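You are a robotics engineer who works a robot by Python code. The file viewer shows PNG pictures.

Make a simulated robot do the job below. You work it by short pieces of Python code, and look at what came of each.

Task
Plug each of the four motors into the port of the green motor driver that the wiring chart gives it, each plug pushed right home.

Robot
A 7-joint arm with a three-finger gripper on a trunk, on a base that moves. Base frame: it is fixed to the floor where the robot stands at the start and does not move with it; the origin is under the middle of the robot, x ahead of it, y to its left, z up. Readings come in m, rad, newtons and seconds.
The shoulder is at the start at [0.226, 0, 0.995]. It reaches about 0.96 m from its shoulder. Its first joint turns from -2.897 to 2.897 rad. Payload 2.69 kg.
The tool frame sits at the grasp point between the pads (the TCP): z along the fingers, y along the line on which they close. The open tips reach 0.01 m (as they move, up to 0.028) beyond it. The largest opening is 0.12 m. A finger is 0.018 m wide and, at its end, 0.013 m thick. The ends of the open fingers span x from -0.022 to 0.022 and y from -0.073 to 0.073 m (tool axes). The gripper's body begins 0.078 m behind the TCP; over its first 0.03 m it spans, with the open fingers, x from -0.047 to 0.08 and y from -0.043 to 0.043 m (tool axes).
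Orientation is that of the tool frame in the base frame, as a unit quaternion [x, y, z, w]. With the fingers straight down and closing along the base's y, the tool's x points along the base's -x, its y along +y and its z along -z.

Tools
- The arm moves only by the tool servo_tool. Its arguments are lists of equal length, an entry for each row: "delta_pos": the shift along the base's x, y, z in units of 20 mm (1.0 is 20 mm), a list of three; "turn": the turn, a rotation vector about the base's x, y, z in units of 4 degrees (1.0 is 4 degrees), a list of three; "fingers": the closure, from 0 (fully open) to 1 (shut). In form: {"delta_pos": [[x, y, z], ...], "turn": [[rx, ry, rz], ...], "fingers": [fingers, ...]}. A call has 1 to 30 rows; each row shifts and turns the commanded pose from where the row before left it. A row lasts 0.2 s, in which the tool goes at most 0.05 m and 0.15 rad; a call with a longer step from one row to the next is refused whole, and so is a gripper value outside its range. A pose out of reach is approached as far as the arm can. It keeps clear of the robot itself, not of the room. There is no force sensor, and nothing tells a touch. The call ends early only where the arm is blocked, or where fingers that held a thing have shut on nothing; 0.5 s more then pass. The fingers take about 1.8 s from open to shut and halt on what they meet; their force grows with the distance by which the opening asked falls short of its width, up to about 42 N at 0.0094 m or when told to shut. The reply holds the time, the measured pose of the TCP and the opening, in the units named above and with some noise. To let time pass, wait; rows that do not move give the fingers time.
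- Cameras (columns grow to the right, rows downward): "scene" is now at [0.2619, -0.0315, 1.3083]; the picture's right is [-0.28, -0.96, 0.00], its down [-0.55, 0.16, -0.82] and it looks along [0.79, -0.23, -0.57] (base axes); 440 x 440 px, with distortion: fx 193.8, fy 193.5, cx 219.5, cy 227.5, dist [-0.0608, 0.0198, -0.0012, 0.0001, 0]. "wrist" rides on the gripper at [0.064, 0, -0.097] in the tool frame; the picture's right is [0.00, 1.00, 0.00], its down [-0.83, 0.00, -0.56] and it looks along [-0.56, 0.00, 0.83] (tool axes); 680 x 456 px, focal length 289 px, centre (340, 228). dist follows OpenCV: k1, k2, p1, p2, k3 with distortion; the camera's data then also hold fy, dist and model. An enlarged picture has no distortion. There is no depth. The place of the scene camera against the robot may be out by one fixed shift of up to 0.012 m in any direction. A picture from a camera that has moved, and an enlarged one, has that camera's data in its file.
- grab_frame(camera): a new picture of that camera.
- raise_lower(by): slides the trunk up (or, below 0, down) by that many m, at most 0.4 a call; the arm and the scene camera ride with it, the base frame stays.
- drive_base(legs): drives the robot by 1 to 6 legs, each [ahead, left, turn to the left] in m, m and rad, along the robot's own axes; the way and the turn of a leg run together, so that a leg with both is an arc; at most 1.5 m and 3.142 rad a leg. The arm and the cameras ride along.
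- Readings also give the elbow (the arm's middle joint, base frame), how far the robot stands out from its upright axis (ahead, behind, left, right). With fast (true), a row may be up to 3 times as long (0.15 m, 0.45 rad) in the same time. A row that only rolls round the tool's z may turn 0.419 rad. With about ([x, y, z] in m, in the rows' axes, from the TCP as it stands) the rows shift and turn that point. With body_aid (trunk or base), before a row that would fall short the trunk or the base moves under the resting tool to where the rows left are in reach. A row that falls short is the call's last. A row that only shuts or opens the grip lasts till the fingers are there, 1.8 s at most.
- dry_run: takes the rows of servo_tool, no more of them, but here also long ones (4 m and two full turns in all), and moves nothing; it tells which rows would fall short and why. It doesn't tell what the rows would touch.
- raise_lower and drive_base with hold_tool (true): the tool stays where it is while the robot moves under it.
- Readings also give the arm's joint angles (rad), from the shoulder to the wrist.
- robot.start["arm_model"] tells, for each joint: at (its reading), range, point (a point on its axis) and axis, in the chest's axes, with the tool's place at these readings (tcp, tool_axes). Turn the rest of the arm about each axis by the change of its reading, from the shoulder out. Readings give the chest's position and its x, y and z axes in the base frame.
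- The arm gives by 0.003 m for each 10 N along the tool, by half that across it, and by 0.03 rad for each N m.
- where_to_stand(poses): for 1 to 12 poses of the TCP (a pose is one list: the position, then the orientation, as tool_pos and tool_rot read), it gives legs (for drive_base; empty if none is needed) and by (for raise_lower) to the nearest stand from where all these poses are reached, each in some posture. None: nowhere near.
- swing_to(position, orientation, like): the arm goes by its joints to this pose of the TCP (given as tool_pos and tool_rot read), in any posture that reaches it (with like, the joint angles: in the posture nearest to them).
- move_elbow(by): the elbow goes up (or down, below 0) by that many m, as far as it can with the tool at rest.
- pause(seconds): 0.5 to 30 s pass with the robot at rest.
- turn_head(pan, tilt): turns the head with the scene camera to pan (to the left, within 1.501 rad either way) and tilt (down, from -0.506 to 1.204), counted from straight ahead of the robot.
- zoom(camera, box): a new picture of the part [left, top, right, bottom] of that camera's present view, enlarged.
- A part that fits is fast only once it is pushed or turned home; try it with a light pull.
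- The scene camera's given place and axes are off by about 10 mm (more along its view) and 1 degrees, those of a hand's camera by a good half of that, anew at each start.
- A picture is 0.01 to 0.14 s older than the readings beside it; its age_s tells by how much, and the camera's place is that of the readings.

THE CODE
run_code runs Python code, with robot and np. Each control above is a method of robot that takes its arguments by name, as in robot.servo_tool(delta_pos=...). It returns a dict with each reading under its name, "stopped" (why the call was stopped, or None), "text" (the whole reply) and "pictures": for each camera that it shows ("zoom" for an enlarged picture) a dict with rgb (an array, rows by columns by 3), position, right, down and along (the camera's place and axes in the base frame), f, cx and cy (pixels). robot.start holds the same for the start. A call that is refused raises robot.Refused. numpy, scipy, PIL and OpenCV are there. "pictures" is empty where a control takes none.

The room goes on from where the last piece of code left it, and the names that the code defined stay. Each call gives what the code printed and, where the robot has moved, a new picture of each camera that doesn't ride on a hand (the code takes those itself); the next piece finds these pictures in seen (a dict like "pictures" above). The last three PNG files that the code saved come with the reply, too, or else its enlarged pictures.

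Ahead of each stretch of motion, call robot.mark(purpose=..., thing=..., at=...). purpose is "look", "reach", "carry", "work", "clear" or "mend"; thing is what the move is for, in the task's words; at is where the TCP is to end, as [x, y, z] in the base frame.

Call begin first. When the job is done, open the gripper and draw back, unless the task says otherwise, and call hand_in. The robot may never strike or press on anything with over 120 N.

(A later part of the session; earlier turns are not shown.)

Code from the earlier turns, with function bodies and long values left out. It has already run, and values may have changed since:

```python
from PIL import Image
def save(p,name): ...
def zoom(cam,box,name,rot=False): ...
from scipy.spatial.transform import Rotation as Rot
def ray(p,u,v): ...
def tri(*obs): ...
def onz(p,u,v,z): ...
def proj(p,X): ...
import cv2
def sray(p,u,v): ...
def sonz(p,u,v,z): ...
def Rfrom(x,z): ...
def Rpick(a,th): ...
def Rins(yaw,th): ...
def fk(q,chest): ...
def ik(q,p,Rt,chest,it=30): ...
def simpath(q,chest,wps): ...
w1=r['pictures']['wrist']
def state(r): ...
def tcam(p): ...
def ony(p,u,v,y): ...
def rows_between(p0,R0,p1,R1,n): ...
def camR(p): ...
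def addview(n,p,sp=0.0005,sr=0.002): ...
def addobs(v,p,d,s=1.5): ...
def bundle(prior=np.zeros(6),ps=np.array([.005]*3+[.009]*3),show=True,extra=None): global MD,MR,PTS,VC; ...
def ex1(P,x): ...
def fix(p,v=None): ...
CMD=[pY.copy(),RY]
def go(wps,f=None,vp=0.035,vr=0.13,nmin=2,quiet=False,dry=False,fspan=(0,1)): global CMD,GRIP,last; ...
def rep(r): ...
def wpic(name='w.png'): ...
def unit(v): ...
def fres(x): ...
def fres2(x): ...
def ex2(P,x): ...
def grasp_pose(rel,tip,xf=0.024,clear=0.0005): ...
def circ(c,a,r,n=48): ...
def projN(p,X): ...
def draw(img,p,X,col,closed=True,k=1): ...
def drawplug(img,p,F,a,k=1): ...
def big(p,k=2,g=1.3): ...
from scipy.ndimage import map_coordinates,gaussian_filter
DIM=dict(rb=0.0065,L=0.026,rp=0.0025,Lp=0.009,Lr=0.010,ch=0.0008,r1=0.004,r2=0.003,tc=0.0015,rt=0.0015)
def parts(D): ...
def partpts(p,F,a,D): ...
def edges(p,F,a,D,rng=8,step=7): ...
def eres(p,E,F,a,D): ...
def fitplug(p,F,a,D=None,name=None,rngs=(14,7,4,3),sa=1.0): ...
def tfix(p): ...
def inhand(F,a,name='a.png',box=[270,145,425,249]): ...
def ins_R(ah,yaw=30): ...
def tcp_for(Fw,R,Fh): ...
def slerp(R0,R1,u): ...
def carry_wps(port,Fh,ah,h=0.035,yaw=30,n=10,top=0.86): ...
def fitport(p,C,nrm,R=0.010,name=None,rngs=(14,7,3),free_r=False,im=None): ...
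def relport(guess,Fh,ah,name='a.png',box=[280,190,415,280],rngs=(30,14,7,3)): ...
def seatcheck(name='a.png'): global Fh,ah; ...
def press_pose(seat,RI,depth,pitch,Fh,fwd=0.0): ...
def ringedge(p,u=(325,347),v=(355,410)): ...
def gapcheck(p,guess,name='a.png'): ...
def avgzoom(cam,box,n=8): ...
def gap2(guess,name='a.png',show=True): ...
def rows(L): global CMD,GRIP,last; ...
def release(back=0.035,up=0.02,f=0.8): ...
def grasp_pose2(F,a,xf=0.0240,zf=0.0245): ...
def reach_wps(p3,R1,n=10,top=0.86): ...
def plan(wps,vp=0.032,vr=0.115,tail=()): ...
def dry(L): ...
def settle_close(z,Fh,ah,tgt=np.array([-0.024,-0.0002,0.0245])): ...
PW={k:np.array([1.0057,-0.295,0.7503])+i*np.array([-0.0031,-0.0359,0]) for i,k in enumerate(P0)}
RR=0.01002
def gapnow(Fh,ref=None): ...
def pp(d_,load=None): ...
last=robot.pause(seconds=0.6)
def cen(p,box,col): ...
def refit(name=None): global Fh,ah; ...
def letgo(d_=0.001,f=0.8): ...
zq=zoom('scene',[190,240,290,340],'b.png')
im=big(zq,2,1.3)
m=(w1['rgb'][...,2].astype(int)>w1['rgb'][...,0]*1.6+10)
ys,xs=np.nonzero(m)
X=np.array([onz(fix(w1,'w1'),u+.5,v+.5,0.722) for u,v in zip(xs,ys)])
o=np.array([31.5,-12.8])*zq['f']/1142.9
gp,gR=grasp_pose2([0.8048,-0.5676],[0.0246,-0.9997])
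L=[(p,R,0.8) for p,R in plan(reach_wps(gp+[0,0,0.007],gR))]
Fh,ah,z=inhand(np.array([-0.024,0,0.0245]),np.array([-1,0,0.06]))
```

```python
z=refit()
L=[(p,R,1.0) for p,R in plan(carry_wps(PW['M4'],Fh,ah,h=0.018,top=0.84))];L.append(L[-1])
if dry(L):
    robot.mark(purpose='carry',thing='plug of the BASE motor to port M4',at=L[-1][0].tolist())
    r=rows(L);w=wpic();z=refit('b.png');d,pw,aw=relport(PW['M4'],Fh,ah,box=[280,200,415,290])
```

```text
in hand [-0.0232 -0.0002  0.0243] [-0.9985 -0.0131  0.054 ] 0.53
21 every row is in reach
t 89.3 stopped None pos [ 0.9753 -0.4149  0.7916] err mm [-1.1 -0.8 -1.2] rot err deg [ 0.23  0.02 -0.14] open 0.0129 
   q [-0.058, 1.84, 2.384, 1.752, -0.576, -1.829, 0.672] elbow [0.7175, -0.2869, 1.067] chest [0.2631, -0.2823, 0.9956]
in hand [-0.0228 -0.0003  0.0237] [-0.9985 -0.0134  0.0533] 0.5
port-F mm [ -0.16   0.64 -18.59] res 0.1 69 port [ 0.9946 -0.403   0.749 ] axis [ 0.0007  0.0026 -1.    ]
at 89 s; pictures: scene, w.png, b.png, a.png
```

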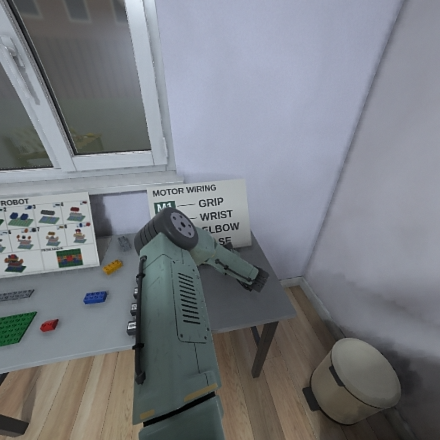

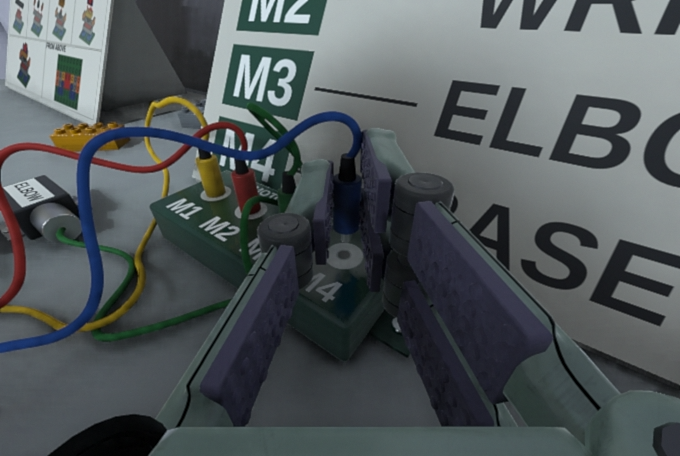

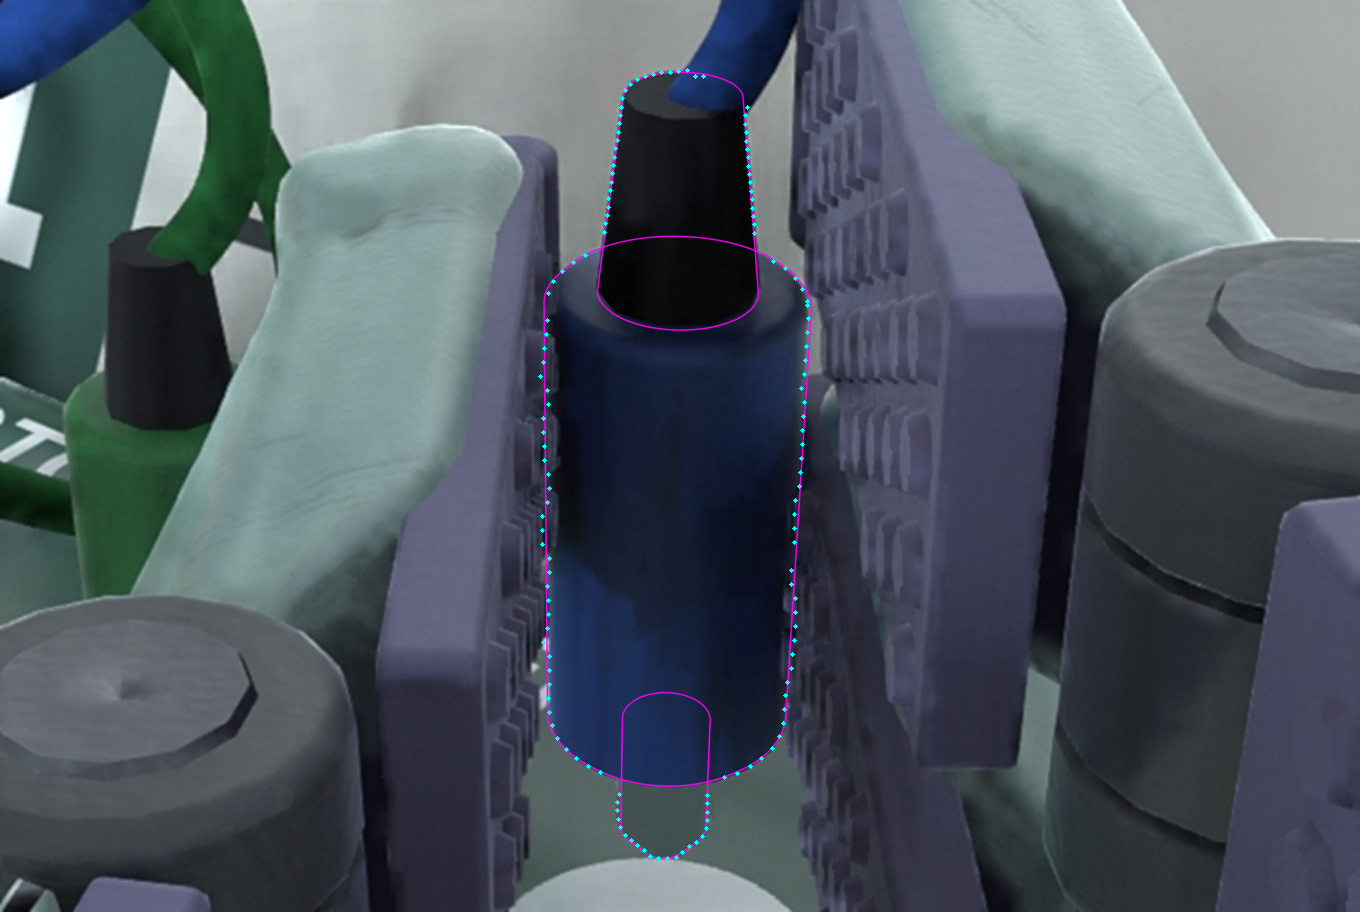

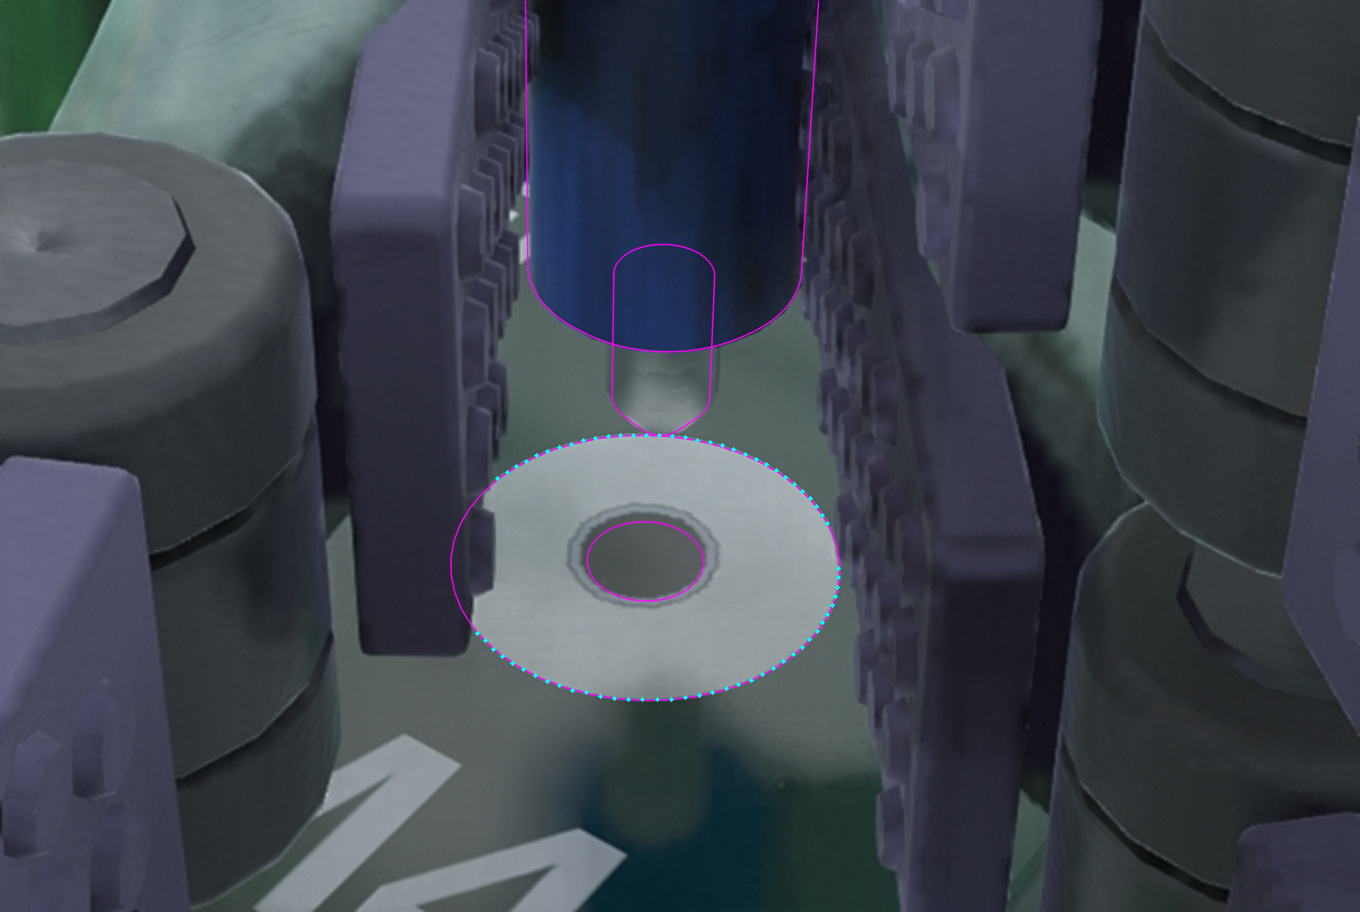

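```python
RI=CMD[1];seat=CMD[0]+d+[0.0002,0.0001,0]
robot.mark(purpose='work',thing='plug of the BASE motor into port M4',at=(state(last)[0]+d).tolist())
r=rows([pp(-0.014),pp(-0.010),pp(-0.007),pp(-0.004),pp(-0.001,0.003),pp(0.002,0.005)]);g,p=gapnow(Fh)
if g<0.006:
    r=rows([pp(0.005,0.007),pp(0.008,0.009),pp(0.0115,0.012),pp(0.0115,0.012),pp(0.0115,0.012)]);g0,p=gapnow(Fh)
save(p,'a.png')
p=robot.zoom(camera='wrist',box=[308,205,384,256])['pictures']['zoom'];Image.fromarray((255*(big(p,2,1)/255.)**0.6).astype(np.uint8)).save('b.png')
```

```text
t 90.9 stopped None pos [ 0.9744 -0.4141  0.7772] err mm [-2.7 -0.8  4.8] rot err deg [ 0.44 -0.59 -0.05] open 0.0129 
   q [-0.052, 1.803, 2.398, 1.73, -0.553, -1.831, 0.66] elbow [0.7185, -0.2891, 1.0541] chest [0.2626, -0.28, 0.9941]
   ring v 392.43 gap mm 3.47 tcp z by cam 0.7773 cmd z 0.7724
t 92.0 stopped None pos [ 0.975  -0.4143  0.7748] err mm [-3.1 -1.2 11.6] rot err deg [ 0.39 -1.22  0.23] open 0.0129 
   q [-0.052, 1.789, 2.396, 1.719, -0.548, -1.831, 0.656] elbow [0.7216, -0.2897, 1.0465] chest [0.2615, -0.2814, 0.9958]
   ring v 366.83 gap mm -0.36 tcp z by cam 0.7733 cmd z 0.7632
at 92 s; pictures: scene, a.png, b.png
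```

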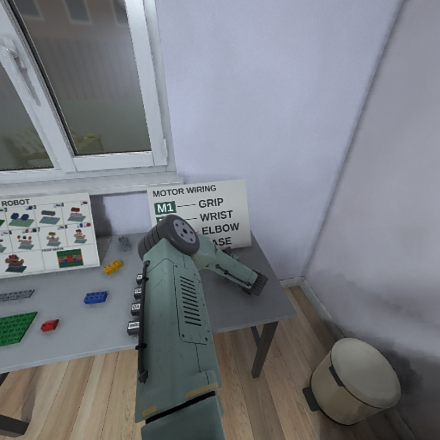

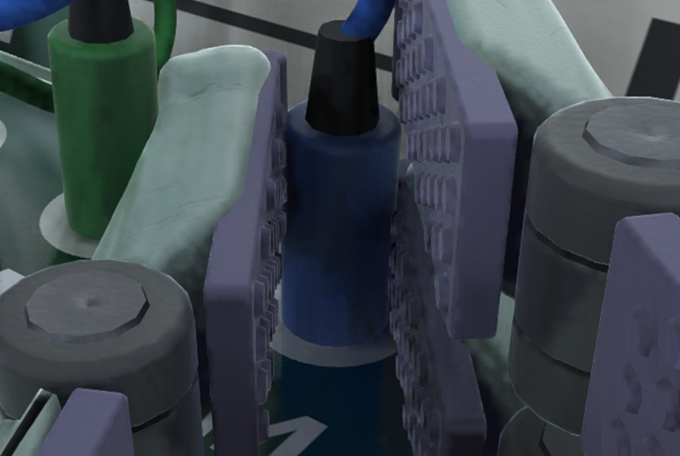

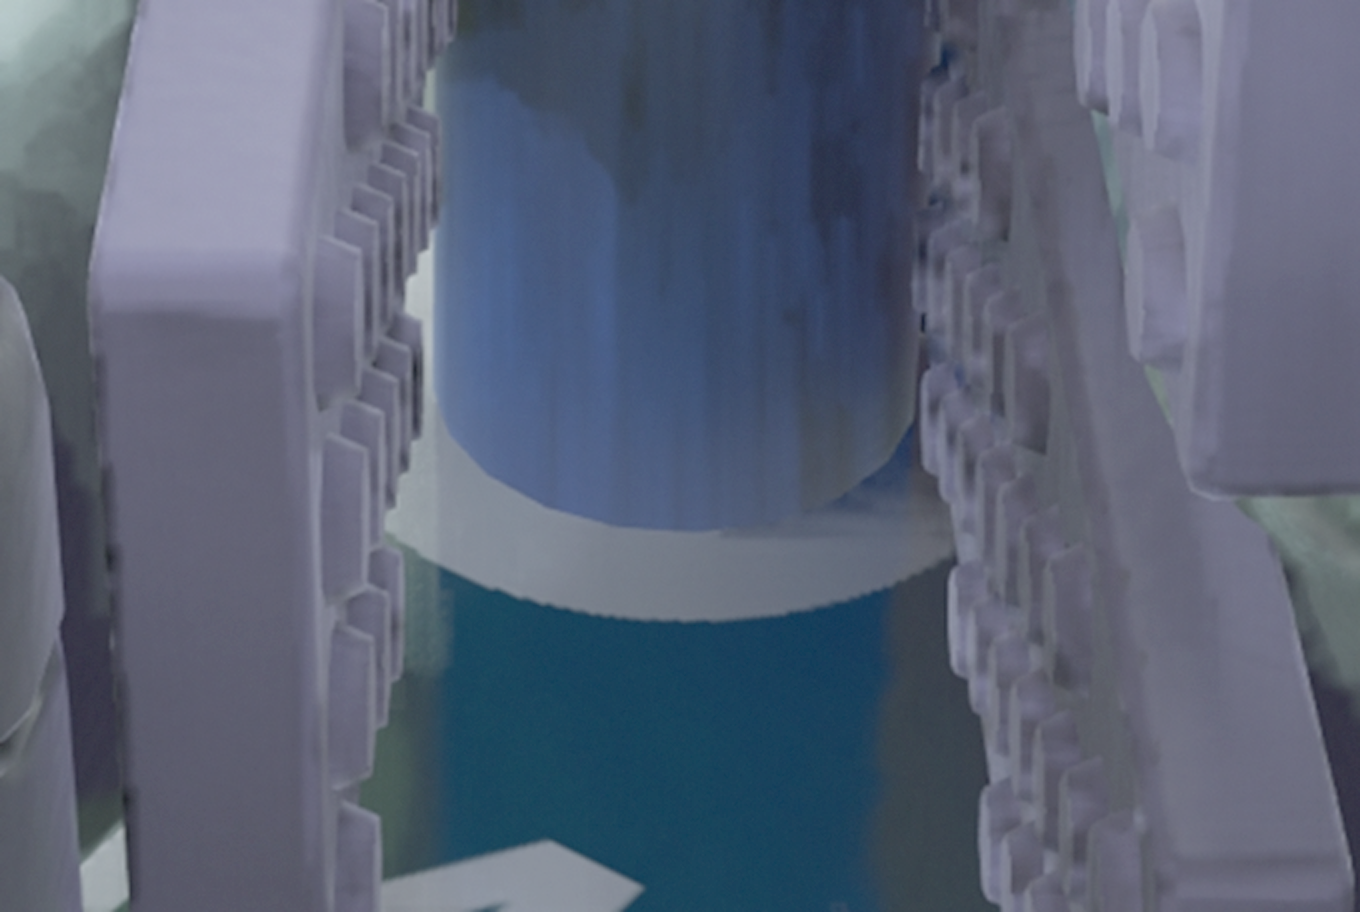

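```python
r=rows([pp(0.007),pp(0.003),pp(0.0),pp(-0.0013),pp(-0.0013)]);g,p=gapnow(Fh)
if g-g0<0.0003:
    robot.mark(purpose='clear',thing='plug of the BASE motor',at=(seat-RI.apply([0,0,0.035])+[0,0,0.02]).tolist())
    r=letgo(0.0005);w=wpic();C4,g=gap2(PW['M4'],'b.png')
    zoom('wrist',[190,120,400,260],'c.png')
```

```text
t 93.3 stopped None pos [ 0.9752 -0.4143  0.775 ] err mm [-1.2 -0.9 -0.5] rot err deg [-0.07  0.19  0.12] open 0.0129 
   q [-0.056, 1.798, 2.393, 1.73, -0.552, -1.829, 0.66] elbow [0.7198, -0.287, 1.0524] chest [0.2641, -0.2824, 0.9945]
   ring v 367.71 gap mm -0.27 tcp z by cam 0.7740 cmd z 0.7755
t 95.3 stopped None pos [ 0.9445 -0.4311  0.7944] err mm [-1.6 -0.3 -1.2] rot err deg [-0.07  0.19  0.12] open 0.0246 
   q [-0.038, 1.841, 2.356, 1.819, -0.604, -1.902, 0.648] elbow [0.7193, -0.2909, 1.0669] chest [0.2639, -0.2824, 0.9948]
ring [ 0.9959 -0.4023  0.7507] 0.3 69 gap mm -0.30
c.png (456, 680, 3) {'position': array([ 0.8651, -0.4754,  0.8644]), 'right': array([ 0.4993, -0.8663,  0.0167]), 'down': array([-0.5161, -0.3128, -0.7974]), 'along': array([ 0.696 ,  0.3895, -0.6032]), 'f': 936.0, 'cx': 485.7, 'cy': 351.0, 'age_s': 0.082}
at 95 s; pictures: scene, w.png, b.png, c.png
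```

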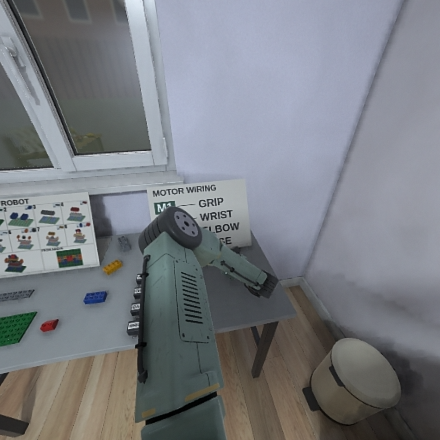

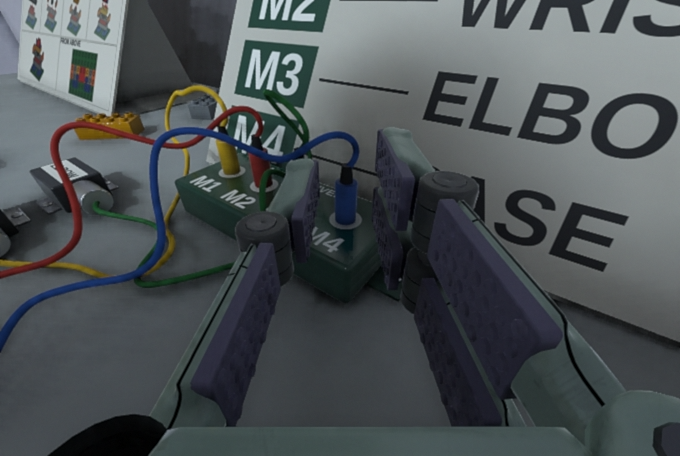

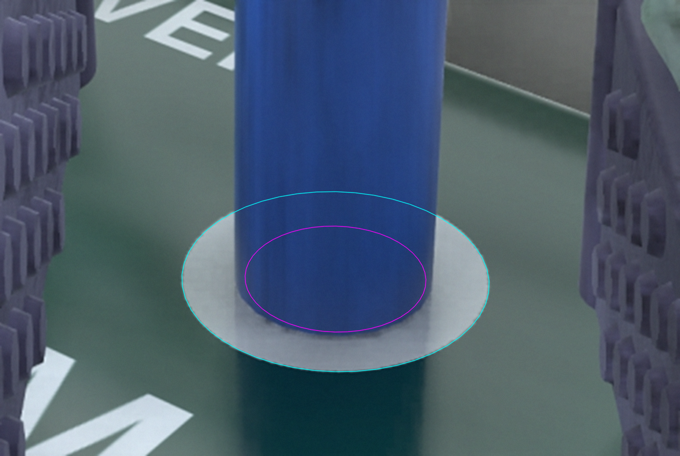

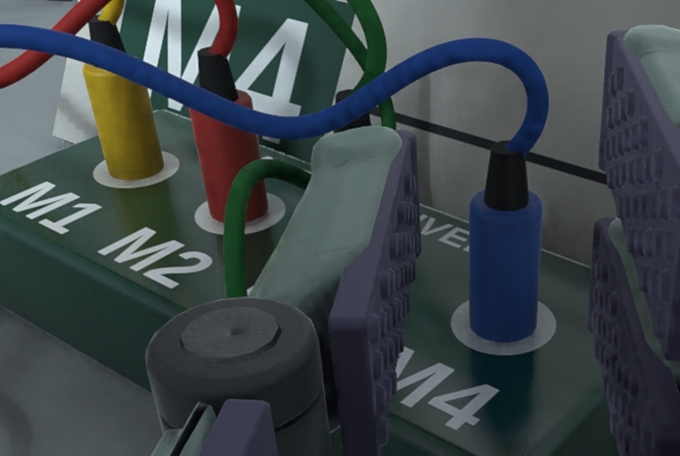

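```python
pe=np.array([0.885,-0.455,0.845]);Re=Rins(38,12)
robot.mark(purpose='clear',thing='motor driver',at=pe.tolist())
P=plan([(CMD[0]+[-0.03,-0.017,0.022],slerp(CMD[1],Re,0.4)),(pe,Re)],vp=0.012)
n=len(P);L=[(p,R,0.8*(1-np.clip((i-1)/(n-3),0,1))) for i,(p,R) in enumerate(P)]
r=rows(L);w=wpic()
cs=projN(fix(w),np.array(list(PW.values())));print(cs)
c=cs.mean(0);zoom('wrist',[int(c[0]-105),int(c[1]-85),int(c[0]+105),int(c[1]+55)],'c.png')
ims=[]
for k in PW:
    try:
        gap2(PW[k],'/tmp/t.png');ims.append(np.array(Image.open('/tmp/t.png')))
    except Exception as ex: print(k,ex);ims.append(np.zeros((456,680,3),np.uint8))
Image.fromarray(np.vstack([np.hstack(ims[:2]),np.hstack(ims[2:])])).save('b.png')
```

```text
t 97.7 stopped None pos [ 0.8835 -0.4564  0.8459] err mm [-1.5 -1.4  0.9] rot err deg [-0.02  0.1   0.03] open 0.1203 
   q [-0.021, 1.95, 2.161, 1.911, -0.937, -2.009, 0.66] elbow [0.7083, -0.3077, 1.1078] chest [0.2628, -0.2832, 0.9913]
[[295.0612 153.0811]
 [318.4657 166.232 ]
 [344.7534 181.0029]
 [374.4922 197.713 ]]
c.png (456, 680, 3) {'position': array([ 0.8198, -0.5053,  0.929 ]), 'right': array([ 0.6155, -0.7882,  0.0027]), 'down': array([-0.5646, -0.4432, -0.6963]), 'along': array([ 0.5499,  0.4271, -0.7177]), 'f': 936.0, 'cx': 362.7, 'cy': 451.4, 'age_s': 0.09}
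ring [ 1.005  -0.2949  0.7527] 0.2 69 gap mm -0.15
ring [ 1.0018 -0.3305  0.7525] 0.19 59 gap mm 1.25
ring [ 0.9984 -0.3663  0.7526] 0.21 69 gap mm -0.00
ring [ 0.9952 -0.4019  0.7524] 0.2 69 gap mm -0.35
at 98 s; pictures: scene, c.png, t.png, b.png
```

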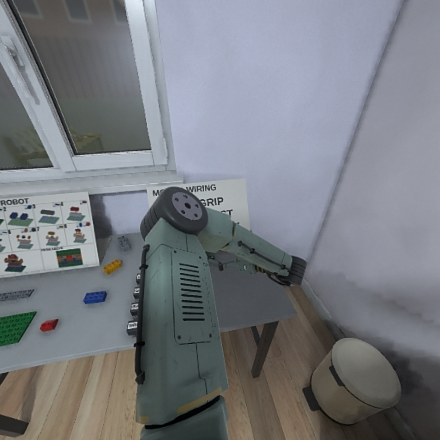

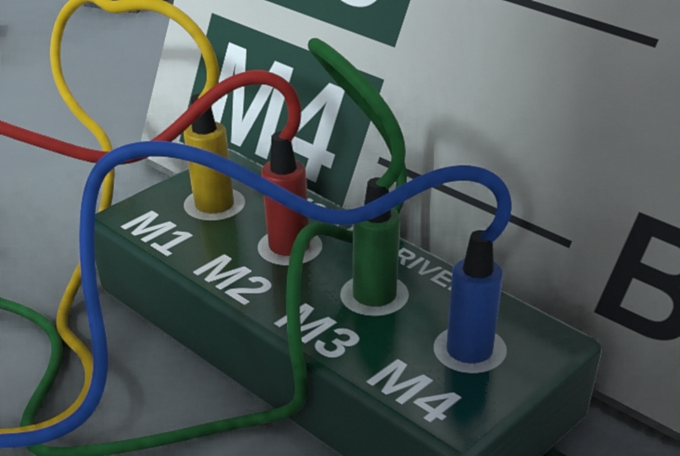

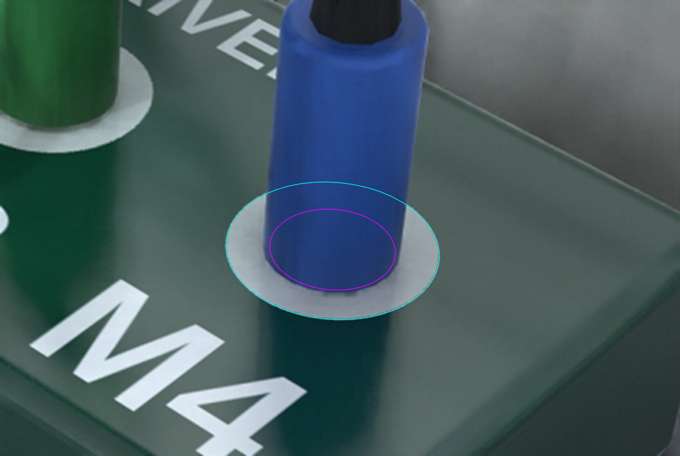

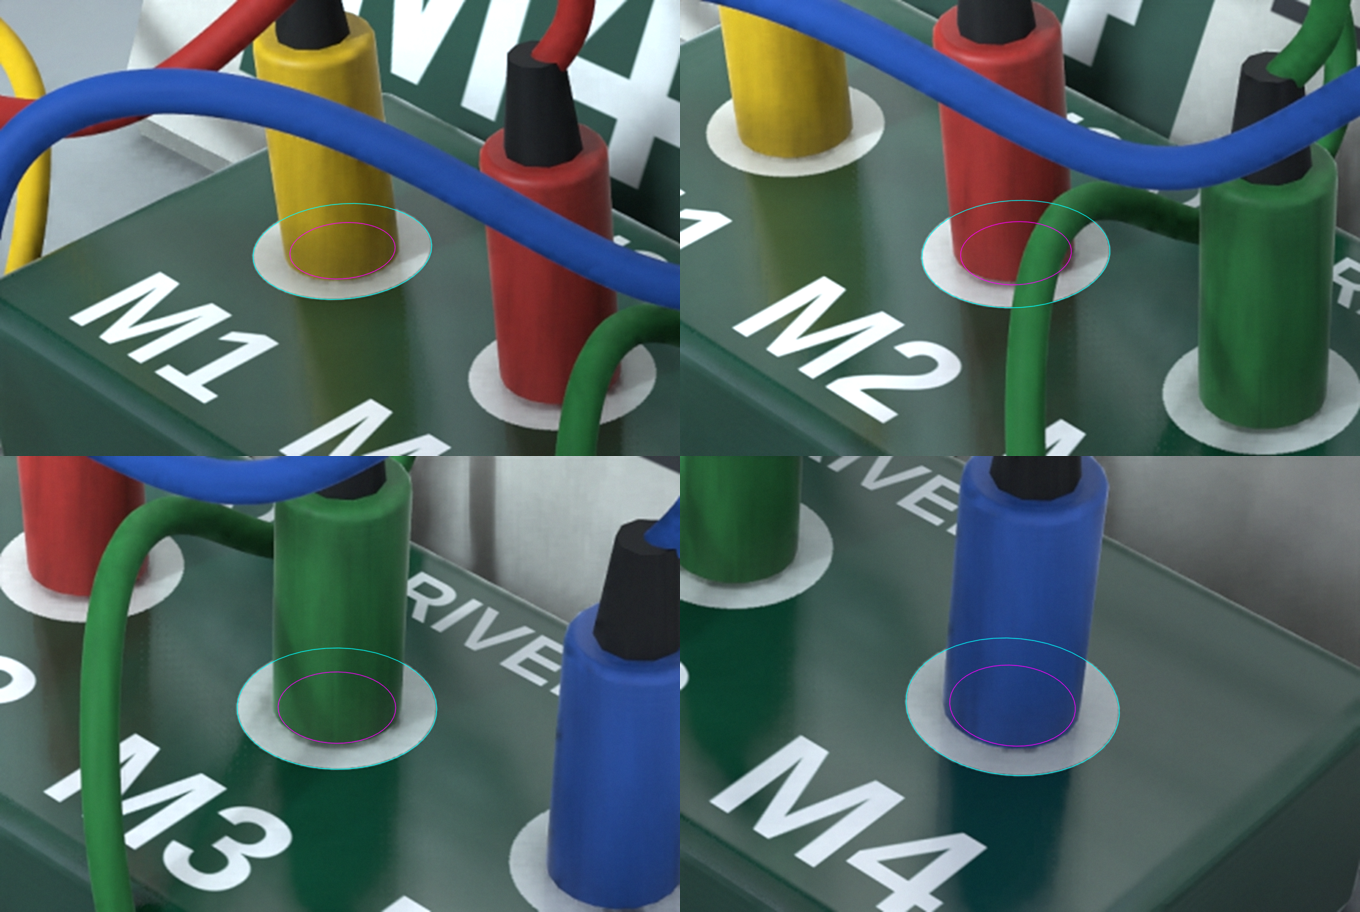

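```python
last=robot.pause(seconds=2.0)
w=wpic();ims=[]
for k in PW:
    c=proj(fix(w),PW[k]+[0,0,0.004]);b=[int(c[0]-24),int(c[1]-16),int(c[0]+24),int(c[1]+16)]
    p=avgzoom('wrist',b,3);f=fix(p);C,e,n=fitport(f,PW[k]+[-.0007,0,0.002],[0,0,1],R=RR,rngs=(20,10,5,3));h=unit([*(C-f['position'])[:2],0]);out=[]
    rgb=gaussian_filter(p['flt'],(0.8,2,0));chroma=rgb.max(2)-rgb.min(2);sat=chroma/(rgb.max(2)+8)
    for ang in (-45,-35,-25,-15):
        hh=Rot.from_rotvec([0,0,np.radians(ang)]).apply(h);gs=np.arange(-0.002,0.004,0.00005);q=projN(f,np.array([C-hh*0.0059+[0,0,g] for g in gs]))-.5
        pr=map_coordinates(sat,[q[:,1],q[:,0]],order=1);out.append(round(gs[np.gradient(gaussian_filter(pr,1.5)).argmax()]*1e3,2))
    print(k,e,n,np.array(out))
    im=big(p,1,1.3);draw(im,f,circ(C,[0,0,1],RR),(0,255,255));draw(im,f,circ(C,[0,0,1],0.0059),(255,0,255));ims.append(im)
Image.fromarray(np.vstack([np.hstack(ims[:2]),np.hstack(ims[2:])])).save('b.png')
```

```text
M1 0.39 69 [-0.35 -0.35 -0.25 -0.25]
M2 0.29 58 [0.2 0.2 0.3 0.3]
M3 0.4 69 [-0.15 -0.05 -0.05 -0.05]
M4 0.4 69 [-0.5 -0.5 -0.4 -0.4]
at 100 s; pictures: scene, w.png, b.png
```

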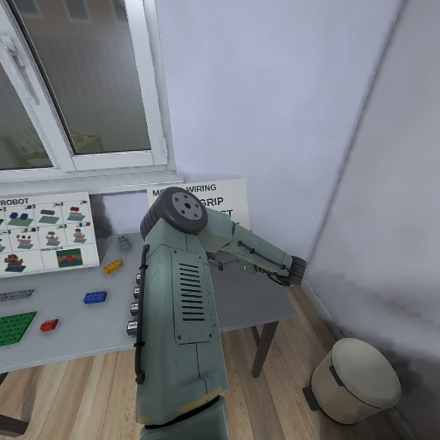

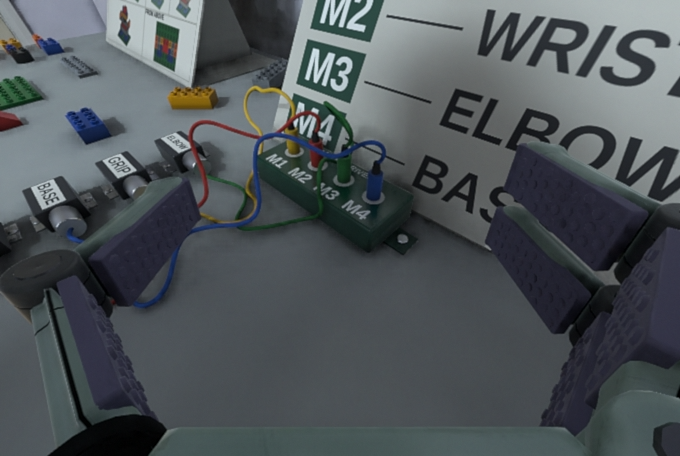

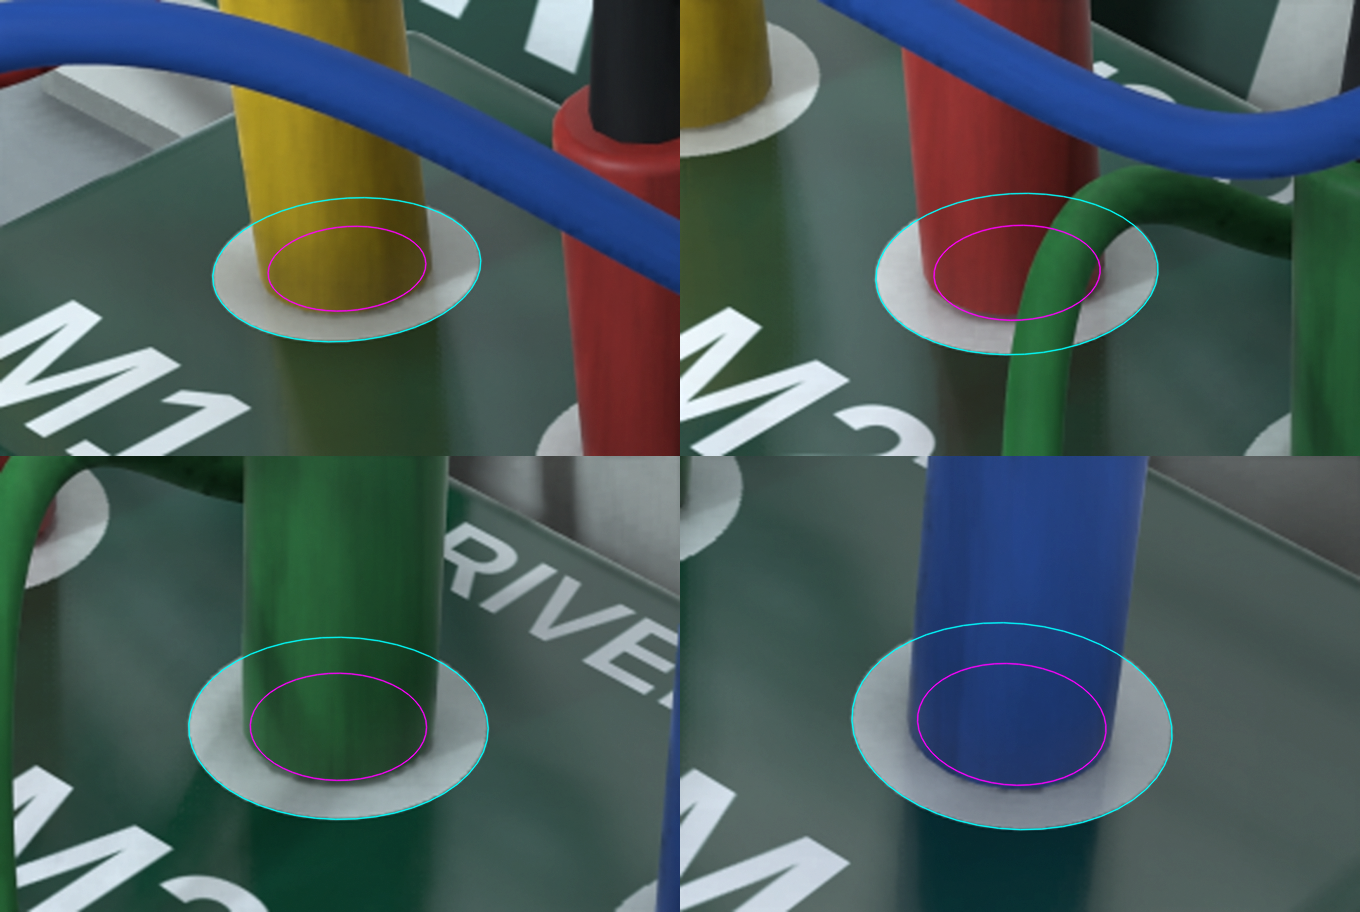

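```python
ims=[]
for k in PW:
    c=proj(fix(w),PW[k]+[0,0,0.02]);b=[int(c[0]-48),int(c[1]-32),int(c[0]+48),int(c[1]+32)]
    p=avgzoom('wrist',b,3);f=fix(p);C,e,n=fitport(f,PW[k]+[-.0007,0,0.002],[0,0,1],R=RR,rngs=(12,7,3))
    im=big(p,3,1.5);D=dict(DIM,Lp=0.001,tc=0.0005)
    for x in partpts(f,C,np.array([0,0,-1.]),D)[::2]: cv2.polylines(im,[np.round((cv2.convexHull(x.astype(np.float32))[:,0]*3-.5)*16).astype(np.int32)],True,(255,255,255),1,cv2.LINE_AA,4)
    ims.append(im[:,810:1230])
Image.fromarray(np.hstack(ims)).save('b.png')
```

```text
at 100 s; pictures: b.png
```

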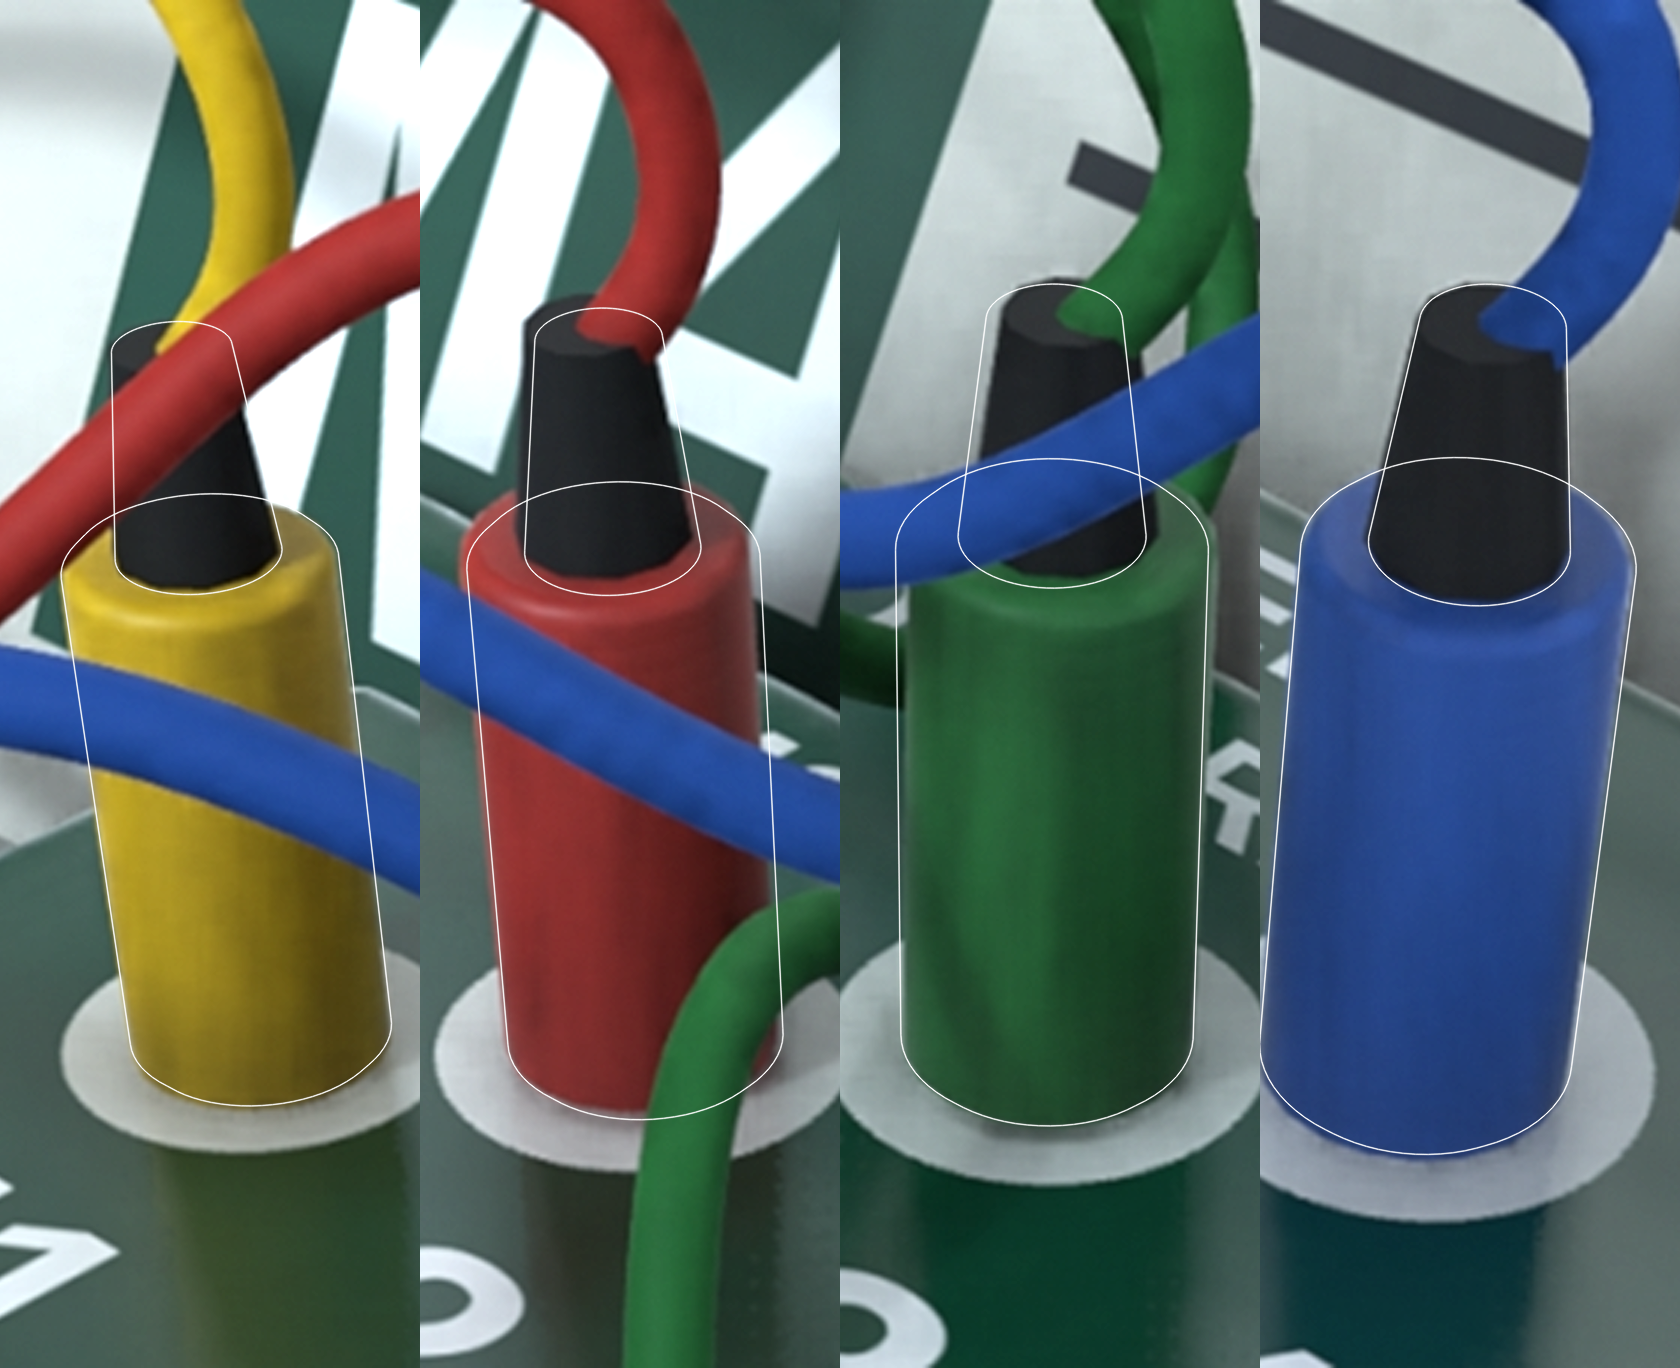

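Request:
hand_in()

```text
Handed in.
```

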